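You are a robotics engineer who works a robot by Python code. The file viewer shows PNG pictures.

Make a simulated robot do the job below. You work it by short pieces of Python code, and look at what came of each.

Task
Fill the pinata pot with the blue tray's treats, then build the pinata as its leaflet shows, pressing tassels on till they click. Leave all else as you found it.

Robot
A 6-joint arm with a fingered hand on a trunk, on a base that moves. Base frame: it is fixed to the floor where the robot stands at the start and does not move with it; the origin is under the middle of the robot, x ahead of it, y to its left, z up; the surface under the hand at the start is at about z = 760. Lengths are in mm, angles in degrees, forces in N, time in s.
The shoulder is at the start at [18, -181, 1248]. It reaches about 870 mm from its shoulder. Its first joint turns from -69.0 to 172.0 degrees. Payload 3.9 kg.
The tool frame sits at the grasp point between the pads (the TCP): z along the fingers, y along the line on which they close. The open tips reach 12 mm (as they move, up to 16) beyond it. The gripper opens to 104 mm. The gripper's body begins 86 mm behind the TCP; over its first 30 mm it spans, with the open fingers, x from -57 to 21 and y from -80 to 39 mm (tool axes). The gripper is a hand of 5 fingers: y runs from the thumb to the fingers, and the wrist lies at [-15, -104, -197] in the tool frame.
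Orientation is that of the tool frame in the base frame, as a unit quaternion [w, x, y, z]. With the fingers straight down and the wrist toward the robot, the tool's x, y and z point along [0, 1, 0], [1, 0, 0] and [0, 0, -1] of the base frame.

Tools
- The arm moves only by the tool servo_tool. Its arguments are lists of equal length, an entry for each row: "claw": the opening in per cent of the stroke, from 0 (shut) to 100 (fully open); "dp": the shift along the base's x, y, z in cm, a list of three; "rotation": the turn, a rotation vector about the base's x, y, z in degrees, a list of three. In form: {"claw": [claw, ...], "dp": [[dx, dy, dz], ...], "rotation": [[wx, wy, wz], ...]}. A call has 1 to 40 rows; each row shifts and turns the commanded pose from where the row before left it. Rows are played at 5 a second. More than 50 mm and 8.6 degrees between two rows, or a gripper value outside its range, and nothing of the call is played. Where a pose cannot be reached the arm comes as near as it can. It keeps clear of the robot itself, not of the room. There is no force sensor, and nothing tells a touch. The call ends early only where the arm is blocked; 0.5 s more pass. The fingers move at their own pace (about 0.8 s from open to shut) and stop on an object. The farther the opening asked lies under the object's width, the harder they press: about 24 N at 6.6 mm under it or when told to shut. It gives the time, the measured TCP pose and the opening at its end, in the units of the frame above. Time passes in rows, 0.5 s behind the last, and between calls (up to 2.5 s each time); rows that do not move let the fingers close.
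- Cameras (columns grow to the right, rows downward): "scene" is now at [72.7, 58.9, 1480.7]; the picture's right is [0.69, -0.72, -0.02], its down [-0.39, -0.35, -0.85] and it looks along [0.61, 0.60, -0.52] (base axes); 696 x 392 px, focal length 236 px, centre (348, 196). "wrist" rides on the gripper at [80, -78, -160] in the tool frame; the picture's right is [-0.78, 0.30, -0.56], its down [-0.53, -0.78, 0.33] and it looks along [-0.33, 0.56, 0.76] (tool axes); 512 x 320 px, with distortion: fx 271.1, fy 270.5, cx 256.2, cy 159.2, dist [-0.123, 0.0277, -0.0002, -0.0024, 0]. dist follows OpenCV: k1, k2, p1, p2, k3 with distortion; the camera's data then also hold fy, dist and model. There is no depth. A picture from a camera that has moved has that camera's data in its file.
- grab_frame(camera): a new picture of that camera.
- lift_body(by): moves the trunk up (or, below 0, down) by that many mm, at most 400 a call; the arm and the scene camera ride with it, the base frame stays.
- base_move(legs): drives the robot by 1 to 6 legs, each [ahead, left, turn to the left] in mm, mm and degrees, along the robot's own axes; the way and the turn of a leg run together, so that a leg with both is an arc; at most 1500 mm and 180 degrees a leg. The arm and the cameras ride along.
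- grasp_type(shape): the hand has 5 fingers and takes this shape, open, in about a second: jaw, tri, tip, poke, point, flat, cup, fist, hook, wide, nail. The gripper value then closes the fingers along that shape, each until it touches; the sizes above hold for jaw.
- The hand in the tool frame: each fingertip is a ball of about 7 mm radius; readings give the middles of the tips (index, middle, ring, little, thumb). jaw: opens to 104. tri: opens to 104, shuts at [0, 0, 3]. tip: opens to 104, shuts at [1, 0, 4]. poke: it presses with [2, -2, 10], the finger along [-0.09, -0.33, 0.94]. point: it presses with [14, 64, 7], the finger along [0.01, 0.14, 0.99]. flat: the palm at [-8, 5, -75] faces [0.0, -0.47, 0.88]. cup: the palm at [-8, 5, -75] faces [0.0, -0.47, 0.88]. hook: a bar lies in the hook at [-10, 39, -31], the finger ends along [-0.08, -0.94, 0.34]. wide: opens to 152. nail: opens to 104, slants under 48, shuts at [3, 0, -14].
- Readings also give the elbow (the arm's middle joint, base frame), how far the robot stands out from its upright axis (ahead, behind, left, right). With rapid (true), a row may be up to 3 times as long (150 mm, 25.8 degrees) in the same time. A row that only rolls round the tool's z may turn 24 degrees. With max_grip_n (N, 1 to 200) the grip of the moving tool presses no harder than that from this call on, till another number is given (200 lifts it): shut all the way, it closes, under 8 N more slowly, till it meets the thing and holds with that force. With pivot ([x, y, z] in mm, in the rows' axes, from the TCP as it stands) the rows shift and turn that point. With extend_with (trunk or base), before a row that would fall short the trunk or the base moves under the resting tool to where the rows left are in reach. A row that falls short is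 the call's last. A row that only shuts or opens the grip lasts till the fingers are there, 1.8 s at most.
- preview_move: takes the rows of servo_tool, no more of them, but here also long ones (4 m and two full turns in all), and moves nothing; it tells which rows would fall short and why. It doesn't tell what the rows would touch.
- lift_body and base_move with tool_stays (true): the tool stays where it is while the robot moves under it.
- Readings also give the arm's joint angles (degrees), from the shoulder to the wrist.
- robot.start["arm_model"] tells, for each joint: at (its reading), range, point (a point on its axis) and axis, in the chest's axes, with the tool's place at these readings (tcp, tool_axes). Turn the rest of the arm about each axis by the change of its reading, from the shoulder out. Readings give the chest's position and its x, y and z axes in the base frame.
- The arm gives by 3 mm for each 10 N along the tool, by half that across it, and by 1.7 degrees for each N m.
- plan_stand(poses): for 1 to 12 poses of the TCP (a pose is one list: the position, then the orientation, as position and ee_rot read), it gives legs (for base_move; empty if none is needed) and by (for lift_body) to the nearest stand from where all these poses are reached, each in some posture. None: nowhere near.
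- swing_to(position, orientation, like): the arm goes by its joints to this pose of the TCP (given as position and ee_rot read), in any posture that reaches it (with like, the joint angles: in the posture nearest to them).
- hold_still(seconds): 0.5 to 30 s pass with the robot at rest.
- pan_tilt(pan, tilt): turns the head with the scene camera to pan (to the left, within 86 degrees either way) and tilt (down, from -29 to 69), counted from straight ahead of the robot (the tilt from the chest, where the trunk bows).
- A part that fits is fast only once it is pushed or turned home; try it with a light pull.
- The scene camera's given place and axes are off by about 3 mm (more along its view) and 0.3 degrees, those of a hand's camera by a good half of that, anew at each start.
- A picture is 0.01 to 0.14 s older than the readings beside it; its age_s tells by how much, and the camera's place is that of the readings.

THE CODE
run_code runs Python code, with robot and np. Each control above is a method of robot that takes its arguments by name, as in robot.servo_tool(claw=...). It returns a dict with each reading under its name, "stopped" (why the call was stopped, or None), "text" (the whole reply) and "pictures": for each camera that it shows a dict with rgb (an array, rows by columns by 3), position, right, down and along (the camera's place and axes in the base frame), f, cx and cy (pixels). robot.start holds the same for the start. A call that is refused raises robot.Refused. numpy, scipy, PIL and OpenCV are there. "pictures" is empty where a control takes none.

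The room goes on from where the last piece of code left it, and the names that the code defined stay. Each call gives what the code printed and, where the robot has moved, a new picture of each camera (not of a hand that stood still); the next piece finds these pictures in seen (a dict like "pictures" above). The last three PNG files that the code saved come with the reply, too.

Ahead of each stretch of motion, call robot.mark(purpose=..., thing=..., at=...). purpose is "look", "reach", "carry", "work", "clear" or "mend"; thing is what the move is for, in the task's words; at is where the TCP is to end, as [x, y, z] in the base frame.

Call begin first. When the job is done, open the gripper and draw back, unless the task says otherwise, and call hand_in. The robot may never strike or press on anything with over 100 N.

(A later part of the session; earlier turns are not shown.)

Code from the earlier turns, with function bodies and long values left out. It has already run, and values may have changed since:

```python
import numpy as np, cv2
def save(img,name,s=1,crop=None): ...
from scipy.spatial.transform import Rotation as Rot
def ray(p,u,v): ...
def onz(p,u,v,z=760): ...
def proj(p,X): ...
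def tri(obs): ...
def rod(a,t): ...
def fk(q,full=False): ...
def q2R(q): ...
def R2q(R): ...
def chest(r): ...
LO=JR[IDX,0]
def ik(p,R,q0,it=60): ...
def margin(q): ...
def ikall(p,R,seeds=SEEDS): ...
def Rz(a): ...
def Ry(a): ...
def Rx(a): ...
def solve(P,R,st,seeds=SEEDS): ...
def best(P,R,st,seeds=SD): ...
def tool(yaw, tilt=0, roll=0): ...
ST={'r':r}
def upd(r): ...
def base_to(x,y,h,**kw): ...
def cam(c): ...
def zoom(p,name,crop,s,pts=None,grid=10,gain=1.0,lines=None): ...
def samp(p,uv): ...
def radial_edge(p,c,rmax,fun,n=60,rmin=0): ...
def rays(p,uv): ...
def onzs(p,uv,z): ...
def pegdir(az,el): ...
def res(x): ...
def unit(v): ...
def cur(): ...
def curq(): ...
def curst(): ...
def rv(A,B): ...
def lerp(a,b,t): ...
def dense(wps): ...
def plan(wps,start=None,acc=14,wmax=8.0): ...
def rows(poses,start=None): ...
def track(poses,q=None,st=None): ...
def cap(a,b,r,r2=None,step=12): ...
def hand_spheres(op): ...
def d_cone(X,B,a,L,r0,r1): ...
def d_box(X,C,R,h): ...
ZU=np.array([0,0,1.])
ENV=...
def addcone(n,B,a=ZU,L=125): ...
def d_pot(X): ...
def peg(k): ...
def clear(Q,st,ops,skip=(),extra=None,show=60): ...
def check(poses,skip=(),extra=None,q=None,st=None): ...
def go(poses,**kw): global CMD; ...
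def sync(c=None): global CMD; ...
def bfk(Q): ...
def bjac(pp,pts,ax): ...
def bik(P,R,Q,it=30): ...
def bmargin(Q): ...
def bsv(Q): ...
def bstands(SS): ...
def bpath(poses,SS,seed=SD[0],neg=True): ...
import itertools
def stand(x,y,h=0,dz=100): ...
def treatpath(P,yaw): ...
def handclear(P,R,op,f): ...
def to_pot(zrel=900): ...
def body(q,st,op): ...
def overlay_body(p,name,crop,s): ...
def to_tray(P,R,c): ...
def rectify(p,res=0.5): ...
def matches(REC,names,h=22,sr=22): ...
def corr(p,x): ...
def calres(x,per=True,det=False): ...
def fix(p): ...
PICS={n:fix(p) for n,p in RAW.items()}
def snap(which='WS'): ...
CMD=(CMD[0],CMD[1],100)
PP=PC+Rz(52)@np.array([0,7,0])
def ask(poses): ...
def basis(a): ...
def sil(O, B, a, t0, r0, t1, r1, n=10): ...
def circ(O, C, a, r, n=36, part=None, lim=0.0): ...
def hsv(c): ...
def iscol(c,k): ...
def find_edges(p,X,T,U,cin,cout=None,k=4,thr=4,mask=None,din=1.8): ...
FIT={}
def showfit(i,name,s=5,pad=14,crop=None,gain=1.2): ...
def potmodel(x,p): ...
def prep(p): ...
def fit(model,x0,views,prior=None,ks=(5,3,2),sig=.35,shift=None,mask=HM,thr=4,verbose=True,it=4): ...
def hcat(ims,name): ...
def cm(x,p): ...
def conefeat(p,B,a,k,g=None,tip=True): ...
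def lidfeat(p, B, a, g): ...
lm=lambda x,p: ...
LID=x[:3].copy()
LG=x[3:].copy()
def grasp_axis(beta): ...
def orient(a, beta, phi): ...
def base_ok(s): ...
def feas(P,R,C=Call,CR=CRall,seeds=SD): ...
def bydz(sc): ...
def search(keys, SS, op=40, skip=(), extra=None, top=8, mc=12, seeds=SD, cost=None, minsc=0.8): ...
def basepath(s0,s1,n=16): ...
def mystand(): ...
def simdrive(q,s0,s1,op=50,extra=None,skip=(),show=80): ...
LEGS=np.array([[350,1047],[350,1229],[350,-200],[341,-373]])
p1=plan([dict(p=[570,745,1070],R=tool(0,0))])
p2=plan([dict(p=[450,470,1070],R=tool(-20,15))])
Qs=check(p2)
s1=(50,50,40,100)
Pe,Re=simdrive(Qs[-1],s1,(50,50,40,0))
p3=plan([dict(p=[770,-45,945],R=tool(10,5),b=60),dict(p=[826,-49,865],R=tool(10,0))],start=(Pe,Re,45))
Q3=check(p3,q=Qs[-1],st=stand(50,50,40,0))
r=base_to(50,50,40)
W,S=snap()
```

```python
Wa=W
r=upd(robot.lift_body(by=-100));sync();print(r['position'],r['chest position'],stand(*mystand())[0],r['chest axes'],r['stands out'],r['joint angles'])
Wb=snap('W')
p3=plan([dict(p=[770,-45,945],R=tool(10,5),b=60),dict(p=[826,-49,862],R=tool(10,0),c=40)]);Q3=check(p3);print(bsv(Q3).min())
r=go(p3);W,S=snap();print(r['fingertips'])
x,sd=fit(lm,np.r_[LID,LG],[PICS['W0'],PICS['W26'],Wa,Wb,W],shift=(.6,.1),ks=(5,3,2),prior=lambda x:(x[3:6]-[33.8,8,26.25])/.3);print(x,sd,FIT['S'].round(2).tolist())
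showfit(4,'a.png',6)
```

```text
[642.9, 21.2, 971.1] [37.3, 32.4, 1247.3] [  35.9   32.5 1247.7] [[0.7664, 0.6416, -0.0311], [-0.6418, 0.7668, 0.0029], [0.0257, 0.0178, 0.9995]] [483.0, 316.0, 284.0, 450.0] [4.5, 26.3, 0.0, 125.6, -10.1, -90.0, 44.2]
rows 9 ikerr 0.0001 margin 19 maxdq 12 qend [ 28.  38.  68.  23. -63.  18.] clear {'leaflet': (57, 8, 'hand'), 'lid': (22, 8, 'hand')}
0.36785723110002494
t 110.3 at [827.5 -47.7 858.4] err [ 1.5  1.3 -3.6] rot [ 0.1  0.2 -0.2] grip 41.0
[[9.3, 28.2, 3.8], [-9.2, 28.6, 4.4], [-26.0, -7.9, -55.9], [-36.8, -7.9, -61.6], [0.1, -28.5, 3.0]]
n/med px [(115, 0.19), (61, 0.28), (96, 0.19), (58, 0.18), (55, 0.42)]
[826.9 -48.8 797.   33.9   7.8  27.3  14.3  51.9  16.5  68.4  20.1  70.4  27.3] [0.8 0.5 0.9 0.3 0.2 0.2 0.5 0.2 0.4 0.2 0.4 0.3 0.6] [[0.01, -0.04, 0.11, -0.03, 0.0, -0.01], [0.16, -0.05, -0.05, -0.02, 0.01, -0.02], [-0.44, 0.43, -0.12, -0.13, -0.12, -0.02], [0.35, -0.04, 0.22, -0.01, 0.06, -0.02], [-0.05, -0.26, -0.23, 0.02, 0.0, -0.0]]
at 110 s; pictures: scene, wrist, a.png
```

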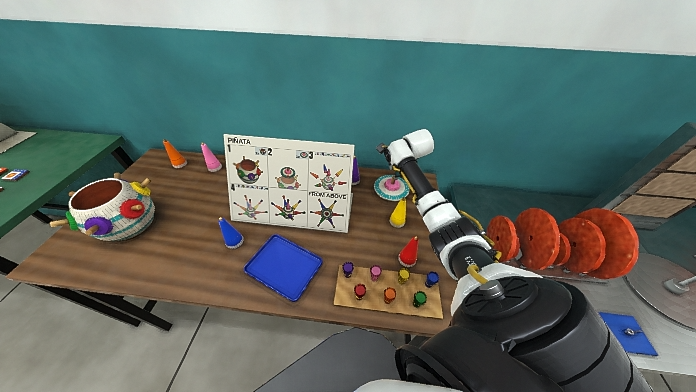

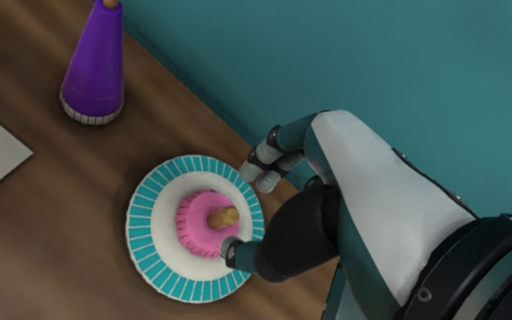

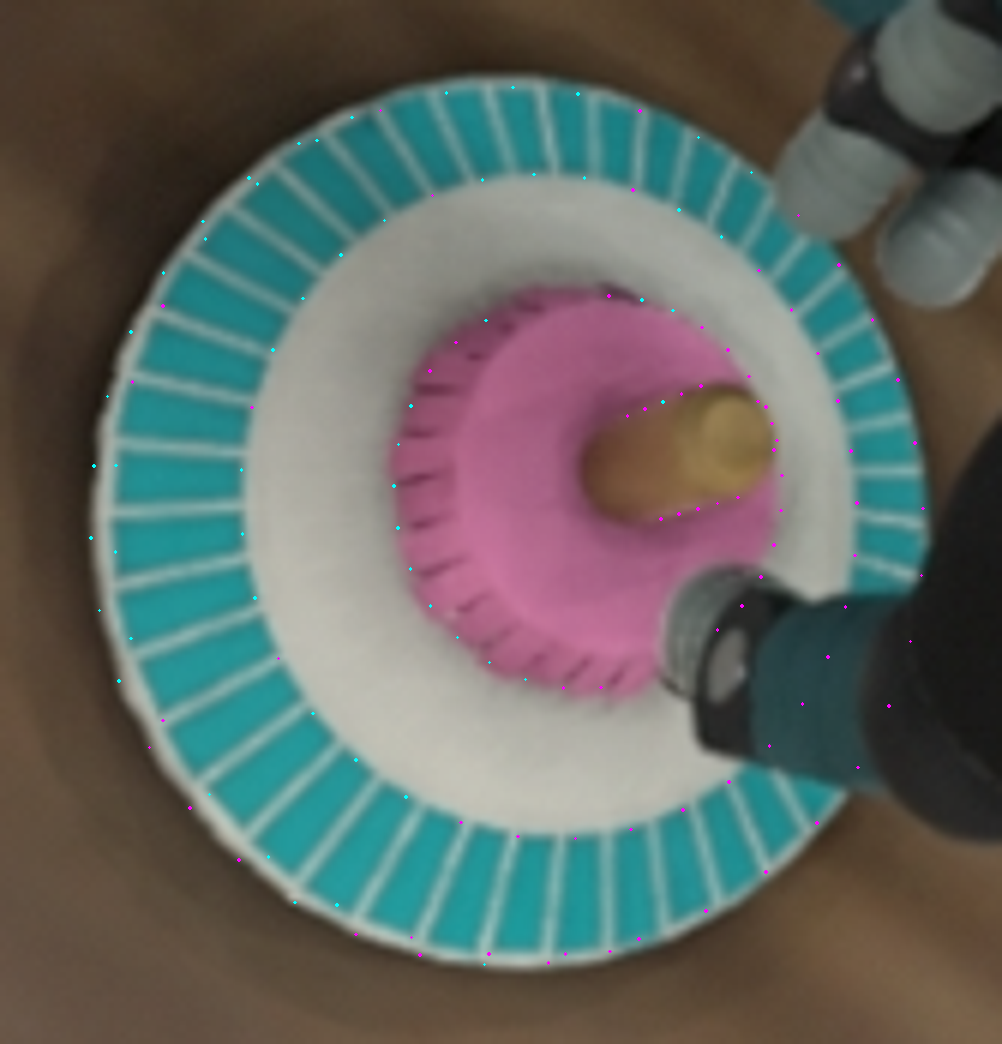

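```python
LID=x[:3].copy();LG=x[3:].copy()
HM2=np.zeros((320,512),np.uint8)
cv2.fillPoly(HM2,[np.array([(315,106),(352,108),(478,208),(512,210),(512,320),(365,320),(338,260),(275,286),(250,278),(222,264),(215,240),(224,226),(262,232),(275,205),(255,196),(236,180),(240,160),(268,124)])],1)
def comp(P,R,g=1.0):
    p,Rm=cur();e=p-CMD[0];w=rv(CMD[1],Rm)
    return np.array(P,float)-g*e,Rot.from_rotvec(-g*w).as_matrix()@R
R=tool(10,0);P=np.array([LID[0],LID[1],815.5]);Pc,Rc=comp(P,R)
r=go(plan([dict(p=Pc+[0,0,25],R=Rc,c=34,b=8,v=20),dict(p=Pc,v=12)]));print('off',cur()[0]-P);Wg=snap('W')
r=go([(Pc,Rc,0)],max_grip_n=24);print(r['fingertips'],cur()[0]-P);Wh=snap('W')
robot.mark(purpose='carry',thing="pinata lid onto the pot",at=[535.5,862.8,962])
r=go(plan([dict(p=Pc+[0,0,45],v=20)]));print(r['fingertips']);W=snap('W')
hcat([zoom(Wg,None,(130,110,330,310),4,grid=0),zoom(W,None,(130,110,330,310),4,grid=0)],'a.png')
```

```text
t 111.4 at [827.8 -49.1 816.2] err [ 2.4  1.  -2.9] rot [-0. -0.  0.] grip 35.7
off [ 0.9 -0.3  0.7]
t 113.4 at [828.1 -48.8 816.7] err [ 2.7  1.3 -2.4] rot [-0.1 -0.2  0.2] grip 6.3
[[9.6, 1.3, 2.1], [-13.9, 9.7, 3.3], [-24.9, -7.6, -62.2], [-35.4, -6.7, -66.8], [1.9, -8.0, 0.8]] [ 1.2 -0.   1.2]
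t 114.7 at [827.  -47.6 861. ] err [ 1.6  2.5 -3.1] rot [-0.2  0.1  0.2] grip 2.7
[[7.1, 0.7, 3.1], [-10.7, 15.5, 5.8], [-24.0, -4.7, -66.6], [-36.5, -4.8, -70.3], [2.6, -5.0, 0.1]]
at 115 s; pictures: scene, wrist, a.png
```

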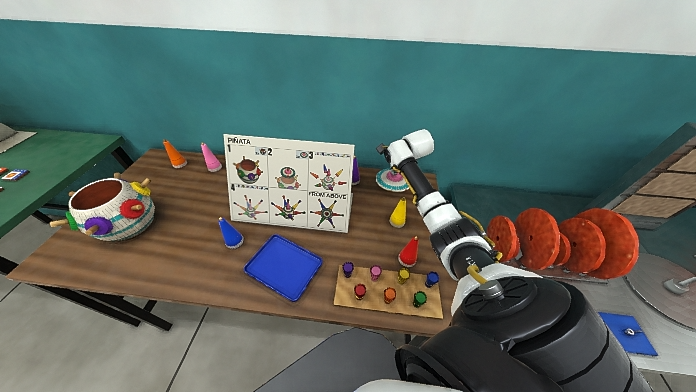

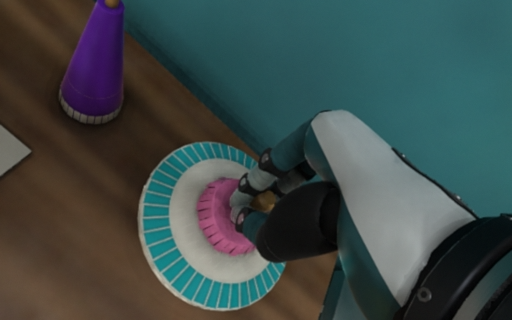

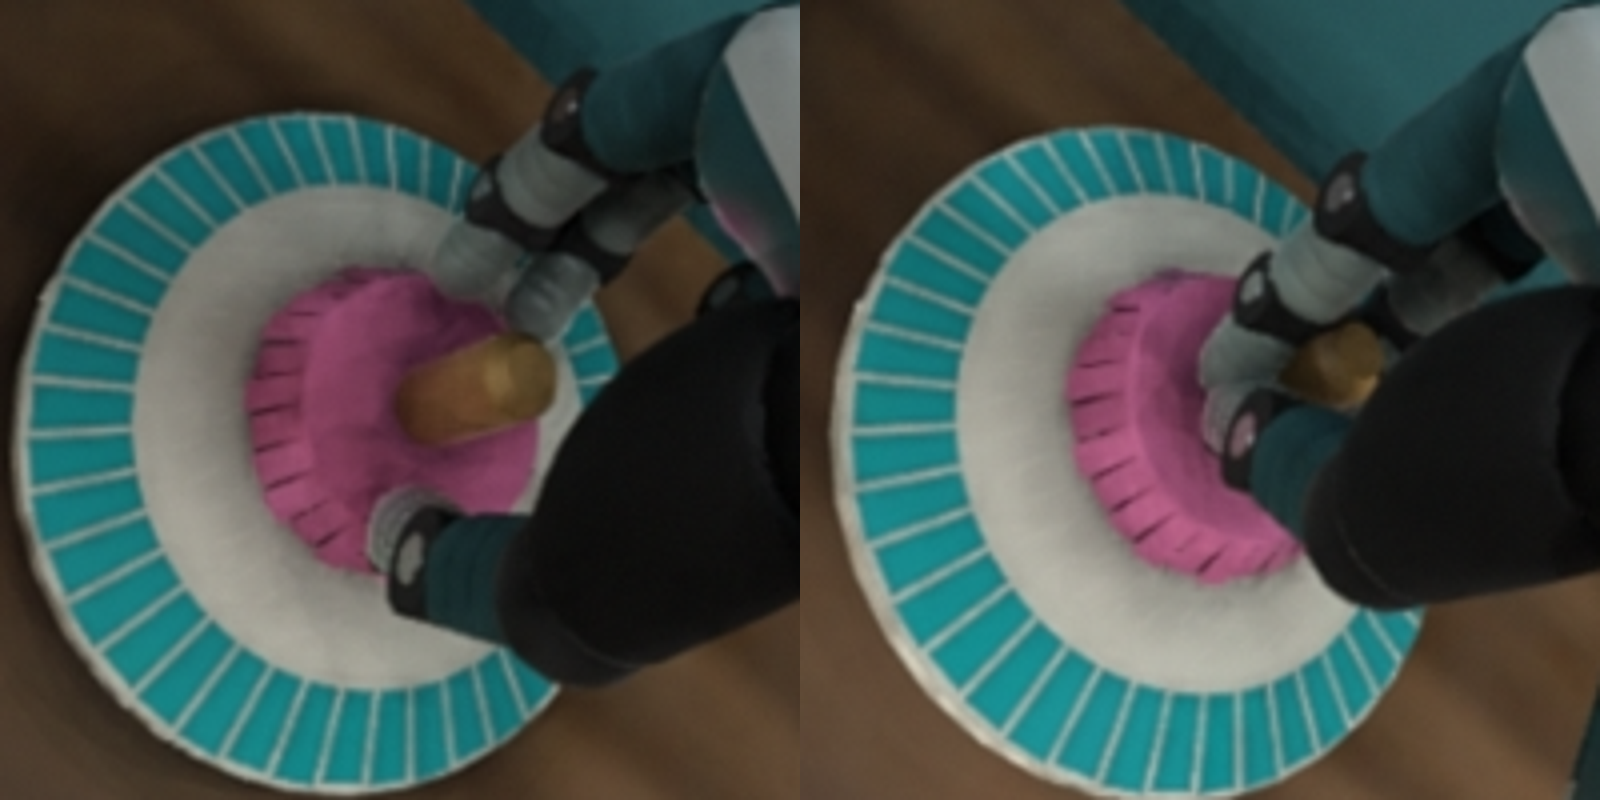

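```python
def axis2(a0,u,v):
    e,f=basis(a0);return unit(a0+np.radians(u)*e+np.radians(v)*f)
def fit_lid(W,B0,a0=ZU,ks=(8,5,3,2)):
    m=lambda x,p:lidfeat(p,x[:3],axis2(a0,x[3],x[4]),LG)[2:]
    x,sd=fit(m,np.r_[B0,0,0],[W],ks=ks,mask=HM2);return x[:3],axis2(a0,x[3],x[4]),sd
def intool(W,B,a):
    P,R=W['tcp'];return R.T@(B-P),R.T@a
np.set_printoptions(precision=3)
W2_=snap('W')
for w in (Wg,Wh,W,W2_):
    P,R=w['tcp'];B,a,sd=fit_lid(w,P+R@np.array([-3,1,19.5]));print(intool(w,B,a),sd)
showfit(0,'a.png',5)
```

```text
n/med px [(67, 0.43)]
(array([ 0.181, -0.037, 19.548]), array([-0.02 ,  0.016, -1.   ])) [0.157 0.243 0.376 0.593 0.469]
n/med px [(61, 0.5)]
(array([-1.922,  0.497, 17.265]), array([-0.019,  0.016, -1.   ])) [0.155 0.216 0.4   0.554 0.422]
n/med px [(60, 0.42)]
(array([-3.725,  1.79 , 16.743]), array([-0.009,  0.095, -0.995])) [0.154 0.206 0.439 0.593 0.427]
n/med px [(65, 0.52)]
(array([-3.549,  1.767, 16.257]), array([-0.004,  0.092, -0.996])) [0.139 0.203 0.411 0.525 0.408]
at 115 s; pictures: a.png
```

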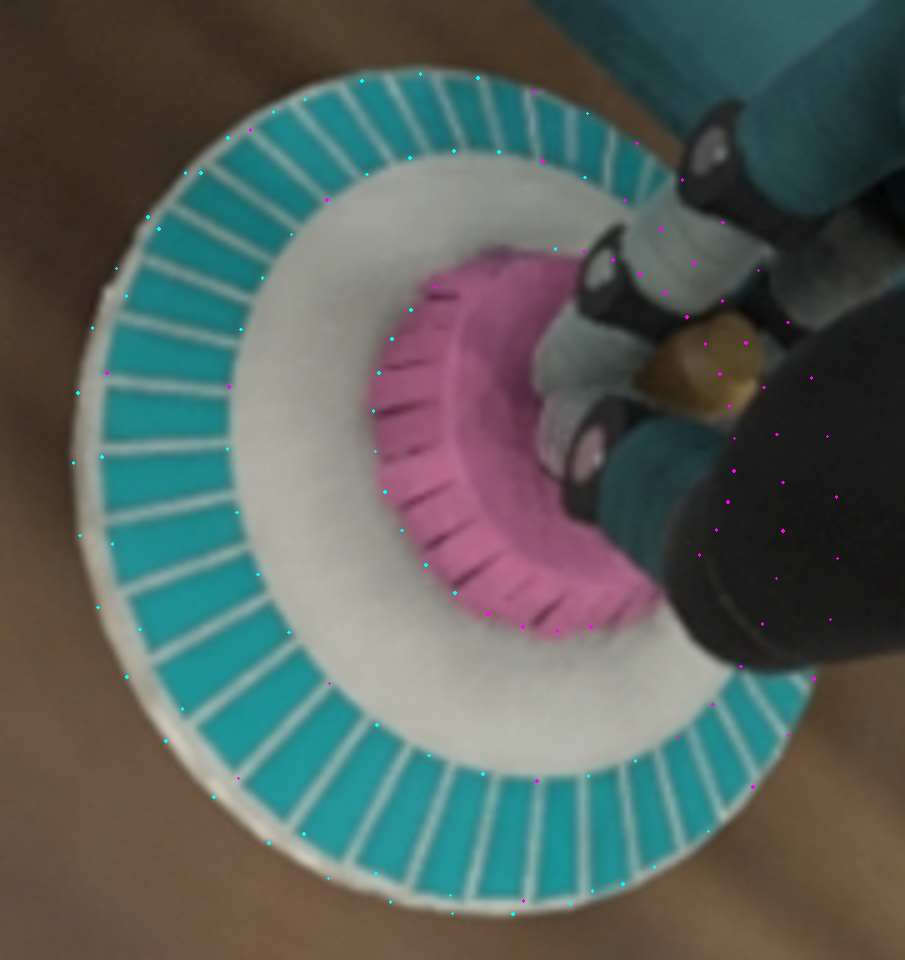

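```python
r=upd(robot.hold_still(seconds=1.5));print(r['fingertips'],r['grip_width'],r['time_s']);w=snap('W')
P,R=w['tcp'];B,a,sd=fit_lid(w,P+R@np.array([-3,1,17]));print(intool(w,B,a),sd)
```

```text
[[5.6, -2.6, 1.5], [-12.0, 15.2, 6.9], [-24.0, -4.7, -66.6], [-36.5, -4.8, -70.3], [-0.7, -5.1, 1.1]] 1.5 116.2
n/med px [(70, 0.47)]
(array([-3.   ,  0.636, 17.713]), array([-0.165,  0.175, -0.971])) [0.114 0.131 0.331 0.394 0.351]
at 116 s; pictures: scene, wrist
```

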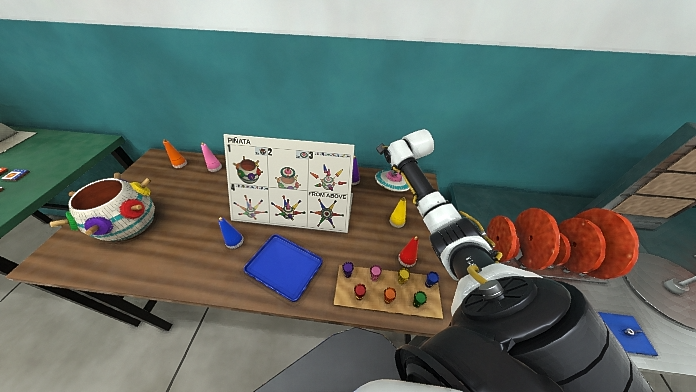

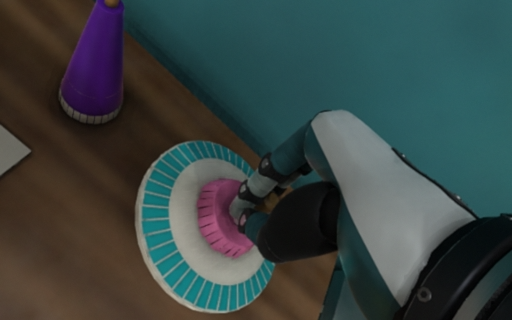

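```python
robot.mark(purpose='mend',thing="pinata lid, gripped anew by its boss",at=[827,-49,817])
r=go(plan([dict(p=Pc+[0,0,18],v=20,b=5),dict(p=Pc+[0,0,2],v=8)]));print(r['fingertips'])
r=go([(CMD[0],CMD[1],72)]);print(r['fingertips']);W=snap('W')
P,R=W['tcp'];B,a,sd=fit_lid(W,np.array([LID[0],LID[1],797]));print(B,a,sd,intool(W,B,a));showfit(0,'a.png',5)
```

```text
t 117.6 at [827.  -47.4 821. ] err [ 1.585  2.668 -0.1  ] rot [-0.207 -0.425  0.206] grip 1.5
[[6.3, -3.8, 0.9], [-11.2, 14.8, 6.4], [-24.0, -4.7, -66.6], [-36.5, -4.8, -70.3], [0.1, -5.8, 0.7]]
t 119.1 at [826.4 -49.1 819.8] err [ 0.985  0.968 -1.3  ] rot [-0.074 -0.088  0.117] grip 73.9
[[9.4, 43.6, 4.2], [-9.6, 44.1, 4.5], [-24.9, -6.8, -55.6], [-37.3, -7.6, -63.8], [0.2, -44.9, 2.7]]
n/med px [(53, 0.38)]
[829.655 -55.315 797.411] [-0.001  0.002  1.   ] [0.211 0.323 0.639 0.81  0.543] (array([-6.594,  2.005, 22.427]), array([-0.002,  0.003, -1.   ]))
at 119 s; pictures: scene, wrist, a.png
```

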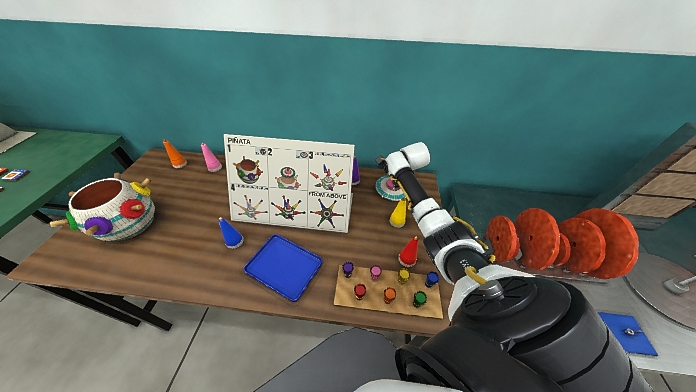

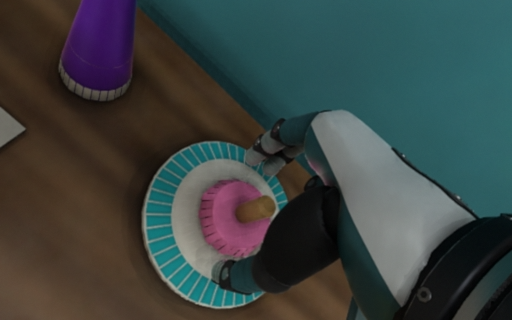

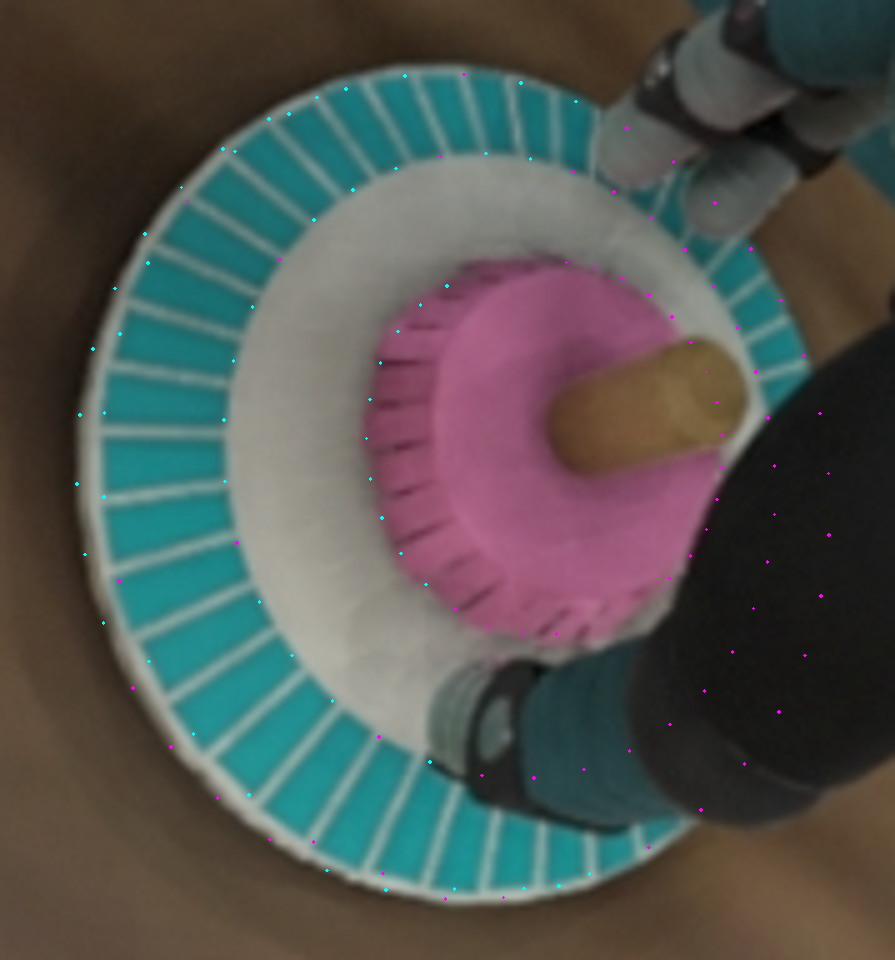

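```python
LID=B.copy();R=tool(10,0);P=np.array([B[0],B[1],794.3]);Pc,Rc=comp(P,R);Pc[2]+=.7
r=go(plan([dict(p=Pc+[0,0,16],R=Rc,c=70,b=6,v=12),dict(p=Pc,v=8)]));print('off',cur()[0]-P);Wg=snap('W')
r=go([(Pc,Rc,0)],max_grip_n=16);print(r['fingertips'],cur()[0]-P);Wh=snap('W')
robot.mark(purpose='carry',thing="pinata lid onto the pot",at=[535.5,862.8,941])
r=go(plan([dict(p=Pc+[0,0,45],v=20)]));print(r['fingertips']);W=snap('W')
for w in (Wg,Wh,W):
    P,R=w['tcp'];B,a,sd=fit_lid(w,P+R@np.array([0,0,-2.5]));print(intool(w,B,a),sd)
showfit(0,'a.png',4)
```

```text
t 120.3 at [831.7 -54.4 795.4] err [ 3.03   1.883 -0.9  ] rot [-0.161 -0.014 -0.066] grip 72.8
off [2.045 0.915 1.1  ]
t 121.2 at [831.3 -55.6 793.7] err [ 2.63   0.683 -2.6  ] rot [-0.06  -0.249  0.022] grip 58.2
[[8.6, 34.9, 3.6], [-9.2, 39.2, 4.3], [-24.5, -7.2, -55.2], [-36.6, -8.5, -61.6], [-0.8, -34.8, 2.2]] [ 1.645 -0.285 -0.6  ]
t 122.7 at [829.7 -54.  838. ] err [ 1.03   2.283 -3.3  ] rot [-0.161 -0.014 -0.066] grip 27.5
[[8.7, 18.0, 4.3], [-7.9, 25.4, 3.7], [-24.5, -7.2, -55.2], [-36.6, -8.5, -61.6], [0.4, -20.1, 3.8]]
n/med px [(54, 0.59)]
(array([-0.6  , -3.164, -2.006]), array([ 0.003, -0.001, -1.   ])) [0.174 0.234 0.448 0.583 0.435]
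n/med px [(59, 0.54)]
(array([ 0.189, -3.29 , -4.736]), array([ 0.017,  0.013, -1.   ])) [0.158 0.198 0.347 0.464 0.427]
n/med px [(51, 0.58)]
(array([-4.41 , -3.755, 47.871]), array([-0.148,  0.035, -0.988])) [0.182 0.197 0.614 0.657 0.498]
at 123 s; pictures: scene, wrist, a.png
```

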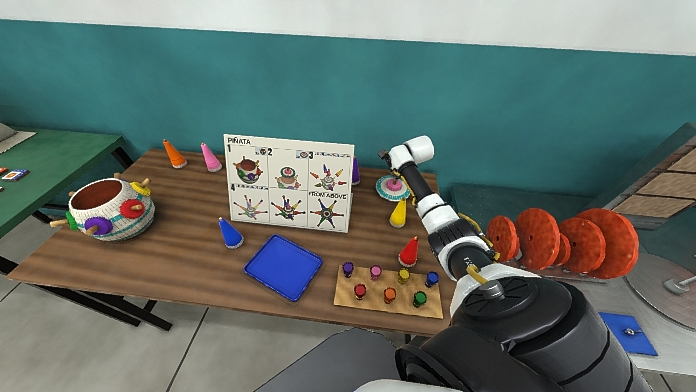

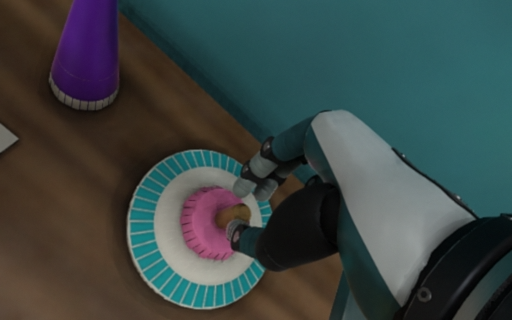

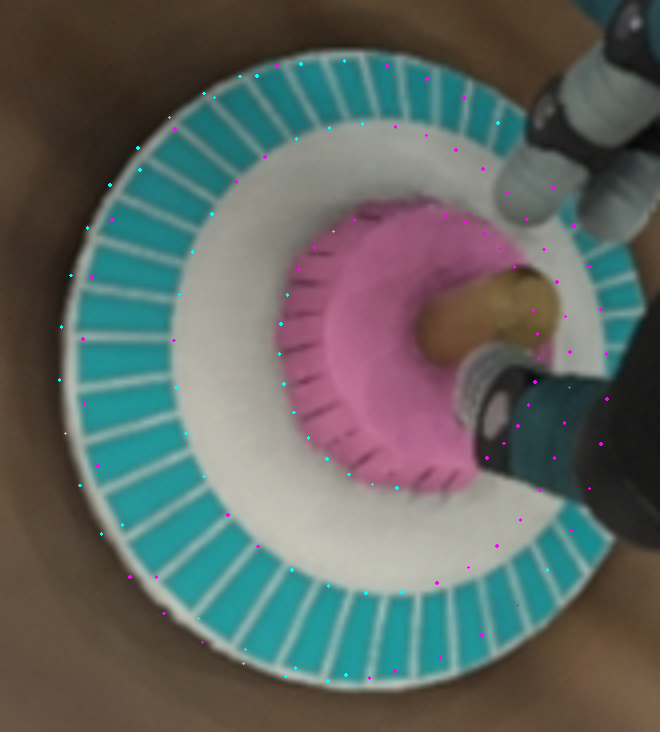

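```python
robot.mark(purpose='mend',thing="pinata lid, pinched at its peg",at=[827,-55,809])
r=go(plan([dict(p=CMD[0]+[0,0,14],c=45,v=14)]))
r=upd(robot.grasp_type(shape='tip'));CMD=(CMD[0],CMD[1],100);print(r['fingertips'])
W=snap('W')
m=lambda x,p:lidfeat(p,x[:3],ZU,LG)
x,sd=fit(m,[826,-56,797],[W],ks=(8,5,3,2),mask=HM2,prior=lambda x:np.array([(x[2]-797.2)/.3]));print(x,sd);showfit(0,'a.png',5)
```

```text
t 124.3 at [828.8 -54.1 852.5] err [ 0.13   2.183 -2.8  ] rot [-0.161 -0.014 -0.066] grip 43.7
[[1.3, 58.9, 2.5], [-9.0, -3.1, -45.2], [-24.5, -7.2, -55.2], [-36.6, -8.5, -61.6], [0.0, -59.0, 2.5]]
n/med px [(78, 0.47)]
[826.481 -55.89  797.145] [0.108 0.1   0.229]
at 125 s; pictures: scene, wrist, a.png
```

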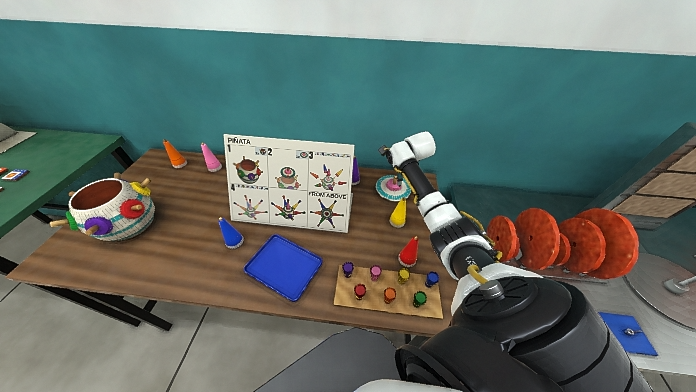

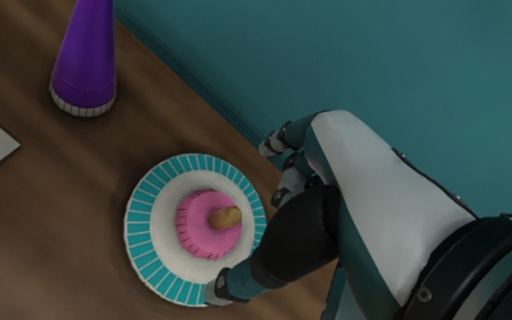

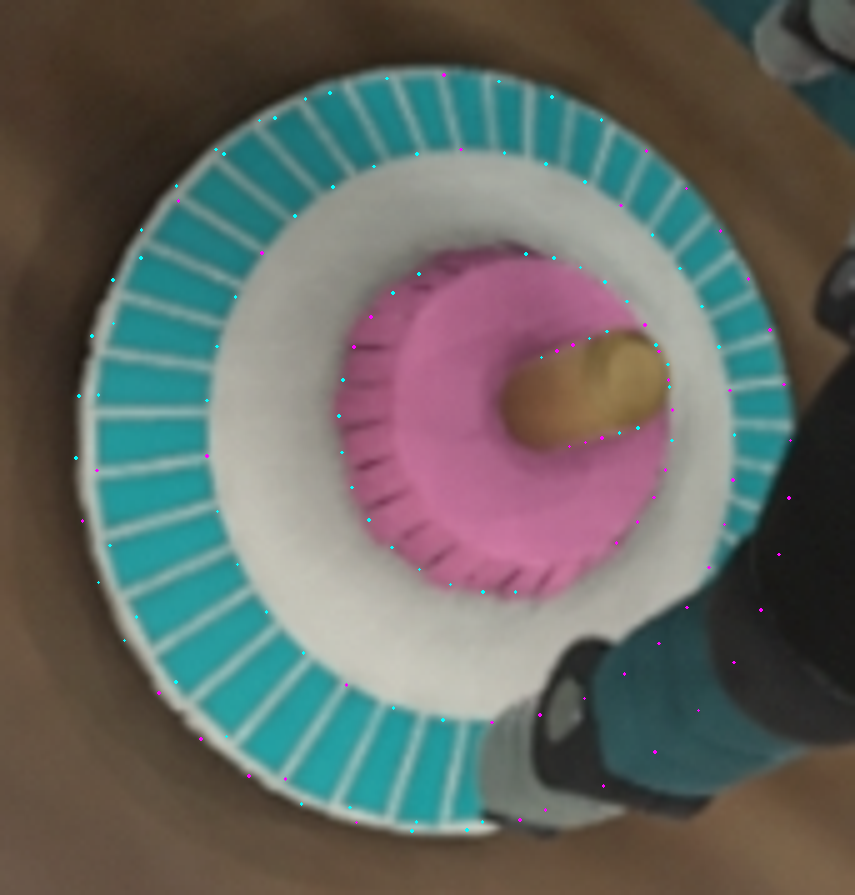

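```python
Wl=W;LID=x.copy();R=tool(10,0);P=np.array([x[0],x[1],811.]);P=P-R@np.array([.6,0,0]);Pc,Rc=comp(P,R);Pc[:2]-=[.8,-.4]
r=go(plan([dict(p=Pc+[0,0,22],R=Rc,c=32,b=6,v=10),dict(p=Pc,v=10)]));print('off',cur()[0]-P,r['fingertips']);Wg=snap('W')
r=go([(Pc,Rc,0)]*2,max_grip_n=12);print(r['fingertips'],cur()[0]-P);Wh=snap('W')
robot.mark(purpose='carry',thing="pinata lid onto the pot",at=[535.5,862.8,958])
r=go(plan([dict(p=Pc+[0,0,35],v=15)]));print(r['fingertips']);W=snap('W')
for w in (Wg,Wh,W):
    P,R=w['tcp'];B,a,sd=fit_lid(w,P+R@np.array([0,0,14]));print(intool(w,B,a),sd)
showfit(0,'a.png',4)
```

```text
t 126.9 at [826.8 -57.6 810.6] err [ 1.245  0.764 -3.2  ] rot [-0.249  0.06  -0.249] grip 32.8
off [ 0.214 -1.119 -0.4  ] [[0.9, 17.0, 2.1], [-8.9, -4.4, -48.9], [-25.3, -7.1, -57.8], [-36.4, -8.0, -63.3], [1.5, -19.2, 2.3]]
t 128.7 at [827.1 -56.3 811.2] err [ 1.545  2.064 -2.6  ] rot [-0.161 -0.014 -0.249] grip 11.3
[[0.9, 10.9, 3.9], [-8.4, -3.6, -54.0], [-25.0, -6.6, -61.9], [-35.9, -6.9, -68.4], [0.8, -13.6, 2.5]] [0.514 0.181 0.2  ]
t 130.1 at [826.8 -55.9 846.2] err [ 1.245  2.464 -2.6  ] rot [-0.249  0.06  -0.249] grip 11.3
[[0.9, 10.9, 3.9], [-8.0, -2.4, -58.9], [-25.8, -5.0, -65.5], [-36.9, -5.5, -70.3], [0.8, -13.6, 2.5]]
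n/med px [(63, 0.49)]
(array([ 2.759,  0.248, 13.646]), array([ 0.006,  0.014, -1.   ])) [0.164 0.227 0.378 0.526 0.463]
n/med px [(60, 0.66)]
(array([ 1.166, -2.941, 13.992]), array([ 0.016,  0.012, -1.   ])) [0.163 0.229 0.412 0.57  0.451]
n/med px [(65, 0.5)]
(array([-1.054, -3.351, 13.651]), array([-0.003,  0.012, -1.   ])) [0.18  0.2   0.373 0.485 0.485]
at 130 s; pictures: scene, wrist, a.png
```

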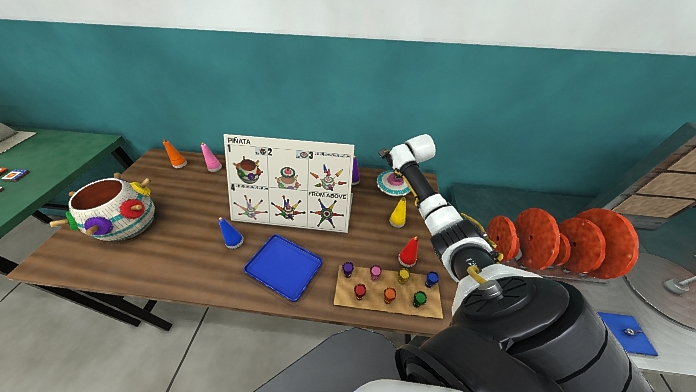

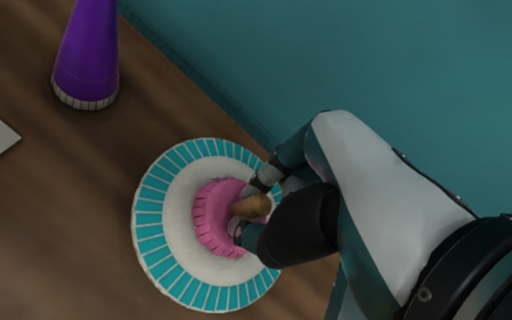

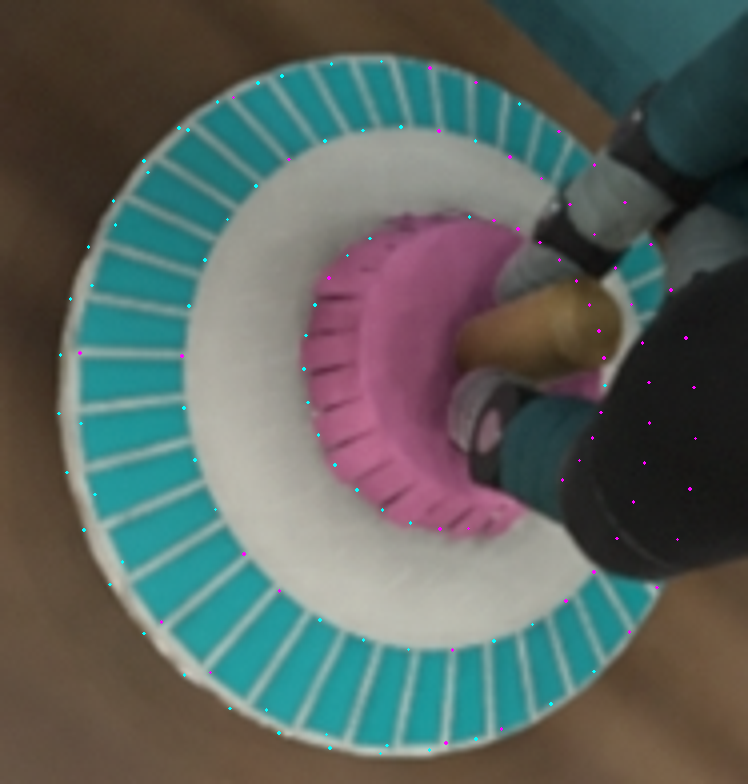

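```python
r=upd(robot.hold_still(seconds=1.0));print(r['fingertips'],r['grip_width'],r['time_s']);w=snap('W')
P,R=w['tcp'];B,a,sd=fit_lid(w,P+R@np.array([0,-3,14]));print(intool(w,B,a),sd)
np.set_printoptions(precision=1)
LIDS=np.array([[55*np.cos(t),55*np.sin(t)-2,36,16] for t in np.linspace(0,2*np.pi,16,endpoint=False)])
SSp=[s for s in itertools.product((-150,-100,-50,0,50),range(600,1200,50),range(0,51,10),(0,)) if base_ok(np.array(s))]
for yaw in (10,30,50):
    P=np.array([535.5,862.8,958]);R=tool(yaw)
    for o in search([(P,R),(P+[0,0,70],R)],SSp,skip=('pot','pegs'),top=3,cost=lambda s:abs(s[1]-50)/2000+abs(s[2]-40)/200): print(yaw,o)
```

```text
[[0.9, 10.9, 3.9], [-8.0, -2.4, -58.9], [-25.8, -5.0, -65.5], [-36.9, -5.5, -70.3], [0.8, -13.6, 2.5]] 11.3 131.1
n/med px [(66, 0.52)]
(array([-1.073, -3.381, 13.654]), array([ 0.001,  0.009, -1.   ])) [0.178 0.195 0.372 0.484 0.476]
10 (1.26, 1.59, (-150, 600, 50, 0), [48, 7, 67, -16, -83, 34], {})
10 (1.09, 1.42, (-150, 700, 40, 0), [44, 4, 76, -13, -85, 25], {})
10 (0.99, 1.29, (-150, 650, 40, 0), [49, -1, 66, -18, -81, 28], {})
30 (1.28, 1.67, (-150, 600, 50, 0), [46, 11, 73, -1, -81, 15], {})
30 (1.27, 1.57, (-150, 650, 40, 0), [48, 3, 71, -3, -80, 8], {})
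30 (1.12, 1.45, (-150, 700, 40, 0), [43, 9, 80, 3, -84, 7], {})
50 (1.3, 1.66, (-150, 650, 40, 0), [49, 8, 70, 14, -82, -12], {})
50 (1.28, 1.68, (-150, 600, 50, 0), [46, 16, 73, 16, -81, -5], {})
50 (1.25, 1.53, (-150, 600, 40, 0), [55, 3, 59, 9, -76, -11], {})
at 131 s; pictures: scene, wrist
```

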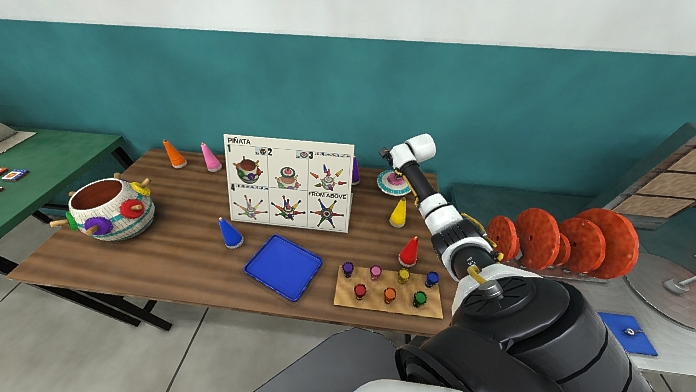

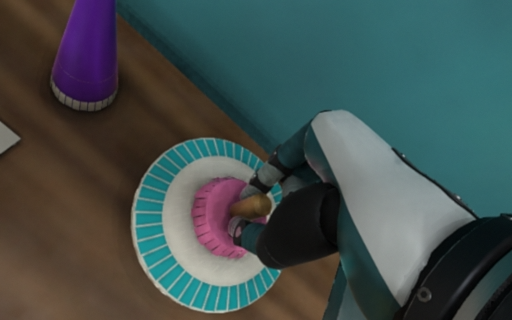

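```python
del ENV['lid']
p1=plan([dict(p=[815,-56,945],b=60,v=35),dict(p=[610,-60,975],R=tool(10,0),v=40)],acc=10);Q1=check(p1,extra=LIDS);print(bsv(Q1).min())
for s1 in ((-120,780,35,0),(-100,850,30,0),(-80,800,38,0)):
    Pe,Re=simdrive(Q1[-1],mystand(),s1,op=15,extra=LIDS)
    for yaw in (20,40):
        p2=plan([dict(p=[520,780,1005],R=tool(yaw),b=50,v=35),dict(p=[535.5,862.8,1000],b=20,v=30),dict(p=[535.5,862.8,958])],start=(Pe,Re,0));Q2=check(p2,q=Q1[-1],st=stand(*s1),extra=LIDS);print(s1,yaw,bsv(Q2).min(),Q2[:,1].min())
```

```text
rows 11 ikerr 0.2933 margin 9 maxdq 22 qend [-20.  84. 135.  38. -77.  81.] clear {'table': (44, 0, 'load'), 'c_yellow': (15, 5, 'load'), 'c_red': (46, 10, 'load')}
0.06630643298669082
drive {'c_yellow': (37, 'load'), 'c_red': (43, 'load'), 'leaflet': (49, 'load'), 'c_blue': (15, 'load'), 'pegs': (65, 'load')} maxx 48 legs 393 tcp end [413.5 669.3 962.4]
rows 11 ikerr 0.1704 margin 0 maxdq 11 qend [-54. 147.  99.  27. -16. 138.] clear {'pot': (-15, 10, 'load'), 'pegs': (19, 10, 'load')}
(-120, 780, 35, 0) 20 0.1544765189427784 90.71122455337166
rows 12 ikerr 0.0900 margin 0 maxdq 22 qend [-54. 147.  88. -12.   1. 157.] clear {'pot': (-15, 11, 'load'), 'pegs': (34, 11, 'load')}
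(-120, 780, 35, 0) 40 0.01301466625477078 87.953313431489
drive {'c_yellow': (37, 'load'), 'c_red': (43, 'load'), 'leaflet': (50, 'load'), 'c_blue': (15, 'load'), 'pegs': (48, 'load'), 'pot': (61, 'load')} maxx 48 legs 393 tcp end [421.8 693.2 962.4]
rows 10 ikerr 0.0002 margin 0 maxdq 12 qend [-51. 147. 104.  18. -17. 137.] clear {'pot': (-13, 9, 'load'), 'pegs': (33, 1, 'load')}
(-100, 850, 30, 0) 20 0.14672942678227194 89.79681072004927
rows 12 ikerr 0.0918 margin 3 maxdq 32 qend [-51. 144.  93. -19.   0. 155.] clear {'pot': (-15, 11, 'load'), 'pegs': (31, 2, 'load')}
(-100, 850, 30, 0) 40 0.003085747986645886 86.15794934175503
drive {'c_yellow': (37, 'load'), 'c_red': (43, 'load'), 'leaflet': (40, 'load'), 'c_blue': (15, 'load'), 'pegs': (17, 'load'), 'pot': (27, 'load')} maxx 48 legs 393 tcp end [458.6 717.4 962.4]
rows 9 ikerr 0.0001 margin 6 maxdq 11 qend [-48. 141. 112.  26. -27. 132.] clear {'pot': (-13, 8, 'load'), 'pegs': (18, 0, 'load')}
(-80, 800, 38, 0) 20 0.13290557885184526 88.06486914054159
rows 11 ikerr 0.0001 margin 9 maxdq 17 qend [-47. 134. 106.   9. -12. 124.] clear {'pot': (-13, 10, 'load'), 'pegs': (18, 0, 'load')}
(-80, 800, 38, 0) 40 0.1006532703202078 84.08282161783939
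at 131 s; pictures: none, as the robot has not moved
```

```python
def legs_for(stands):
    x0,y0,h0=ST['r']['robot x, y, heading'];L=[]
    for x,y,h in [s[:3] for s in stands]:
        t=h-h0;d=Rz(-h0-t/2)@np.array([x-x0,y-y0,0.])
        if abs(t)>1e-3: d*=np.radians(t/2)/np.sin(np.radians(t/2))
        L.append([float(d[0]),float(d[1]),float(t)]);x0,y0,h0=x,y,h
    return L
def drive(stands):
    r=upd(robot.base_move(legs=legs_for(stands)));sync()
    print('base',r['robot x, y, heading'],'tcp',r['position'],'t',r['time_s'],'grip',r['grip_width'])
    if r['stopped']: raise RuntimeError(r['text'])
    return r
def simdrives(q,stands,s0=None,**kw):
    s0=mystand() if s0 is None else s0
    for s in stands: o=simdrive(q,s0,s,**kw);s0=s
    return o
p1=plan([dict(p=[820,-56,950],b=50,v=35),dict(p=[770,-45,1005],v=35)],acc=10);Q1=check(p1,extra=LIDS);print(bsv(Q1).min())
for SSx in ([(-130,120,40,0),(-150,780,40,0)],[(-130,120,40,0),(-150,720,44,0)]):
    Pe,Re=simdrives(Q1[-1],SSx,op=15,extra=LIDS)
    for yaw in (20,35):
        p2=plan([dict(p=[535.5,862.8,1005],R=tool(yaw),b=20,v=35),dict(p=[535.5,862.8,985])],start=(Pe,Re,0));Q2=check(p2,q=Q1[-1],st=stand(*SSx[-1]),extra=LIDS);print(yaw,bsv(Q2).min(),Q2[:,1].min())
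```

```text
rows 8 ikerr 0.0001 margin 31 maxdq 7 qend [ 21.  54.  99.  35. -84.  34.] clear {'table': (44, 0, 'load')}
0.3695480687951731
drive {'c_yellow': (64, 'load'), 'leaflet': (47, 'load')} maxx 48 legs 393 tcp end [ 590.2   25.1 1005.7]
drive {'leaflet': (43, 'load'), 'c_blue': (64, 'load'), 'pegs': (61, 'load'), 'pot': (61, 'load')} maxx -130 legs 567 tcp end [ 570.2  685.1 1005.7]
rows 8 ikerr 0.0002 margin 20 maxdq 7 qend [ 37.  18.  92.   7. -92.  16.] clear {'pot': (11, 7, 'load'), 'pegs': (59, 3, 'load')}
20 0.39198847413455973 18.39567328633099
rows 8 ikerr 0.0002 margin 22 maxdq 6 qend [ 37.  23.  93.  20. -91.   5.] clear {'pot': (11, 7, 'load'), 'pegs': (59, 3, 'load')}
35 0.38888501154834104 23.229877480407485
drive {'c_yellow': (64, 'load'), 'leaflet': (47, 'load')} maxx 48 legs 393 tcp end [ 590.2   25.1 1005.7]
drive {'leaflet': (40, 'load'), 'c_blue': (65, 'load'), 'pot': (69, 'load'), 'pegs': (63, 'load')} maxx -130 legs 577 tcp end [ 575.1  675.6 1005.7]
rows 9 ikerr 0.0001 margin 20 maxdq 7 qend [ 40.  16.  88.   1. -91.  19.] clear {'pot': (11, 8, 'load'), 'pegs': (59, 4, 'load')}
20 0.3915307093819771 15.568102732023698
rows 9 ikerr 0.0001 margin 22 maxdq 6 qend [ 39.  20.  89.  15. -90.   7.] clear {'pot': (11, 8, 'load'), 'pegs': (59, 4, 'load')}
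35 0.3889548253758471 20.1056692119093
at 131 s; pictures: none, as the robot has not moved
```

```python
r=go(p1);print(r['fingertips'])
r=drive([(-135,120,40),(-150,780,40)]);Wa,Sa=snap()
p2=plan([dict(p=[537,865,1005],R=tool(25),b=20,v=35),dict(p=[537,865,985])],acc=10);Q2=check(p2,extra=LIDS)
r=go(p2);W,S=snap();print(r['fingertips'])
P,R=W['tcp'];B,a,sd=fit_lid(W,P+R@np.array([0,-3,14]));print(intool(W,B,a),B,a.round(3).tolist())
save(W['rgb'],'a.png',3);zoom(S,'b.png',(200,150,400,300),6,grid=0)
```

```text
t 133.0 at [ 770.4  -44.2 1002.6] err [ 0.4  0.8 -2.4] rot [-0.2 -0.  -0.2] grip 11.3
[[0.9, 10.9, 3.9], [-8.0, -2.4, -58.9], [-25.8, -5.0, -65.5], [-36.9, -5.5, -70.3], [0.8, -13.6, 2.5]]
base [-148.8, 777.3, 39.9] tcp [570.4, 685.2, 1002.0] t 138.3 grip 10.8
rows 9 ikerr 0.0001 margin 21 maxdq 6 qend [ 38.  19.  92.  10. -92.  12.] clear {'pot': (11, 8, 'load'), 'pegs': (56, 1, 'load')}
t 140.5 at [537.6 866.4 985.2] err [0.6 1.4 0.2] rot [ 0.1 -0.1 -0.1] grip 10.8
[[0.9, 12.0, 4.1], [-8.0, -2.4, -58.9], [-25.8, -5.0, -65.5], [-36.9, -5.5, -70.3], [0.8, -13.0, 3.1]]
n/med px [(49, 0.47)]
(array([-0.2, -2.5, 15.5]), array([-0.,  0., -1.])) [535.5 865.2 969.7] [0.052, -0.023, 0.998]
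at 141 s; pictures: scene, wrist, a.png, b.png
```

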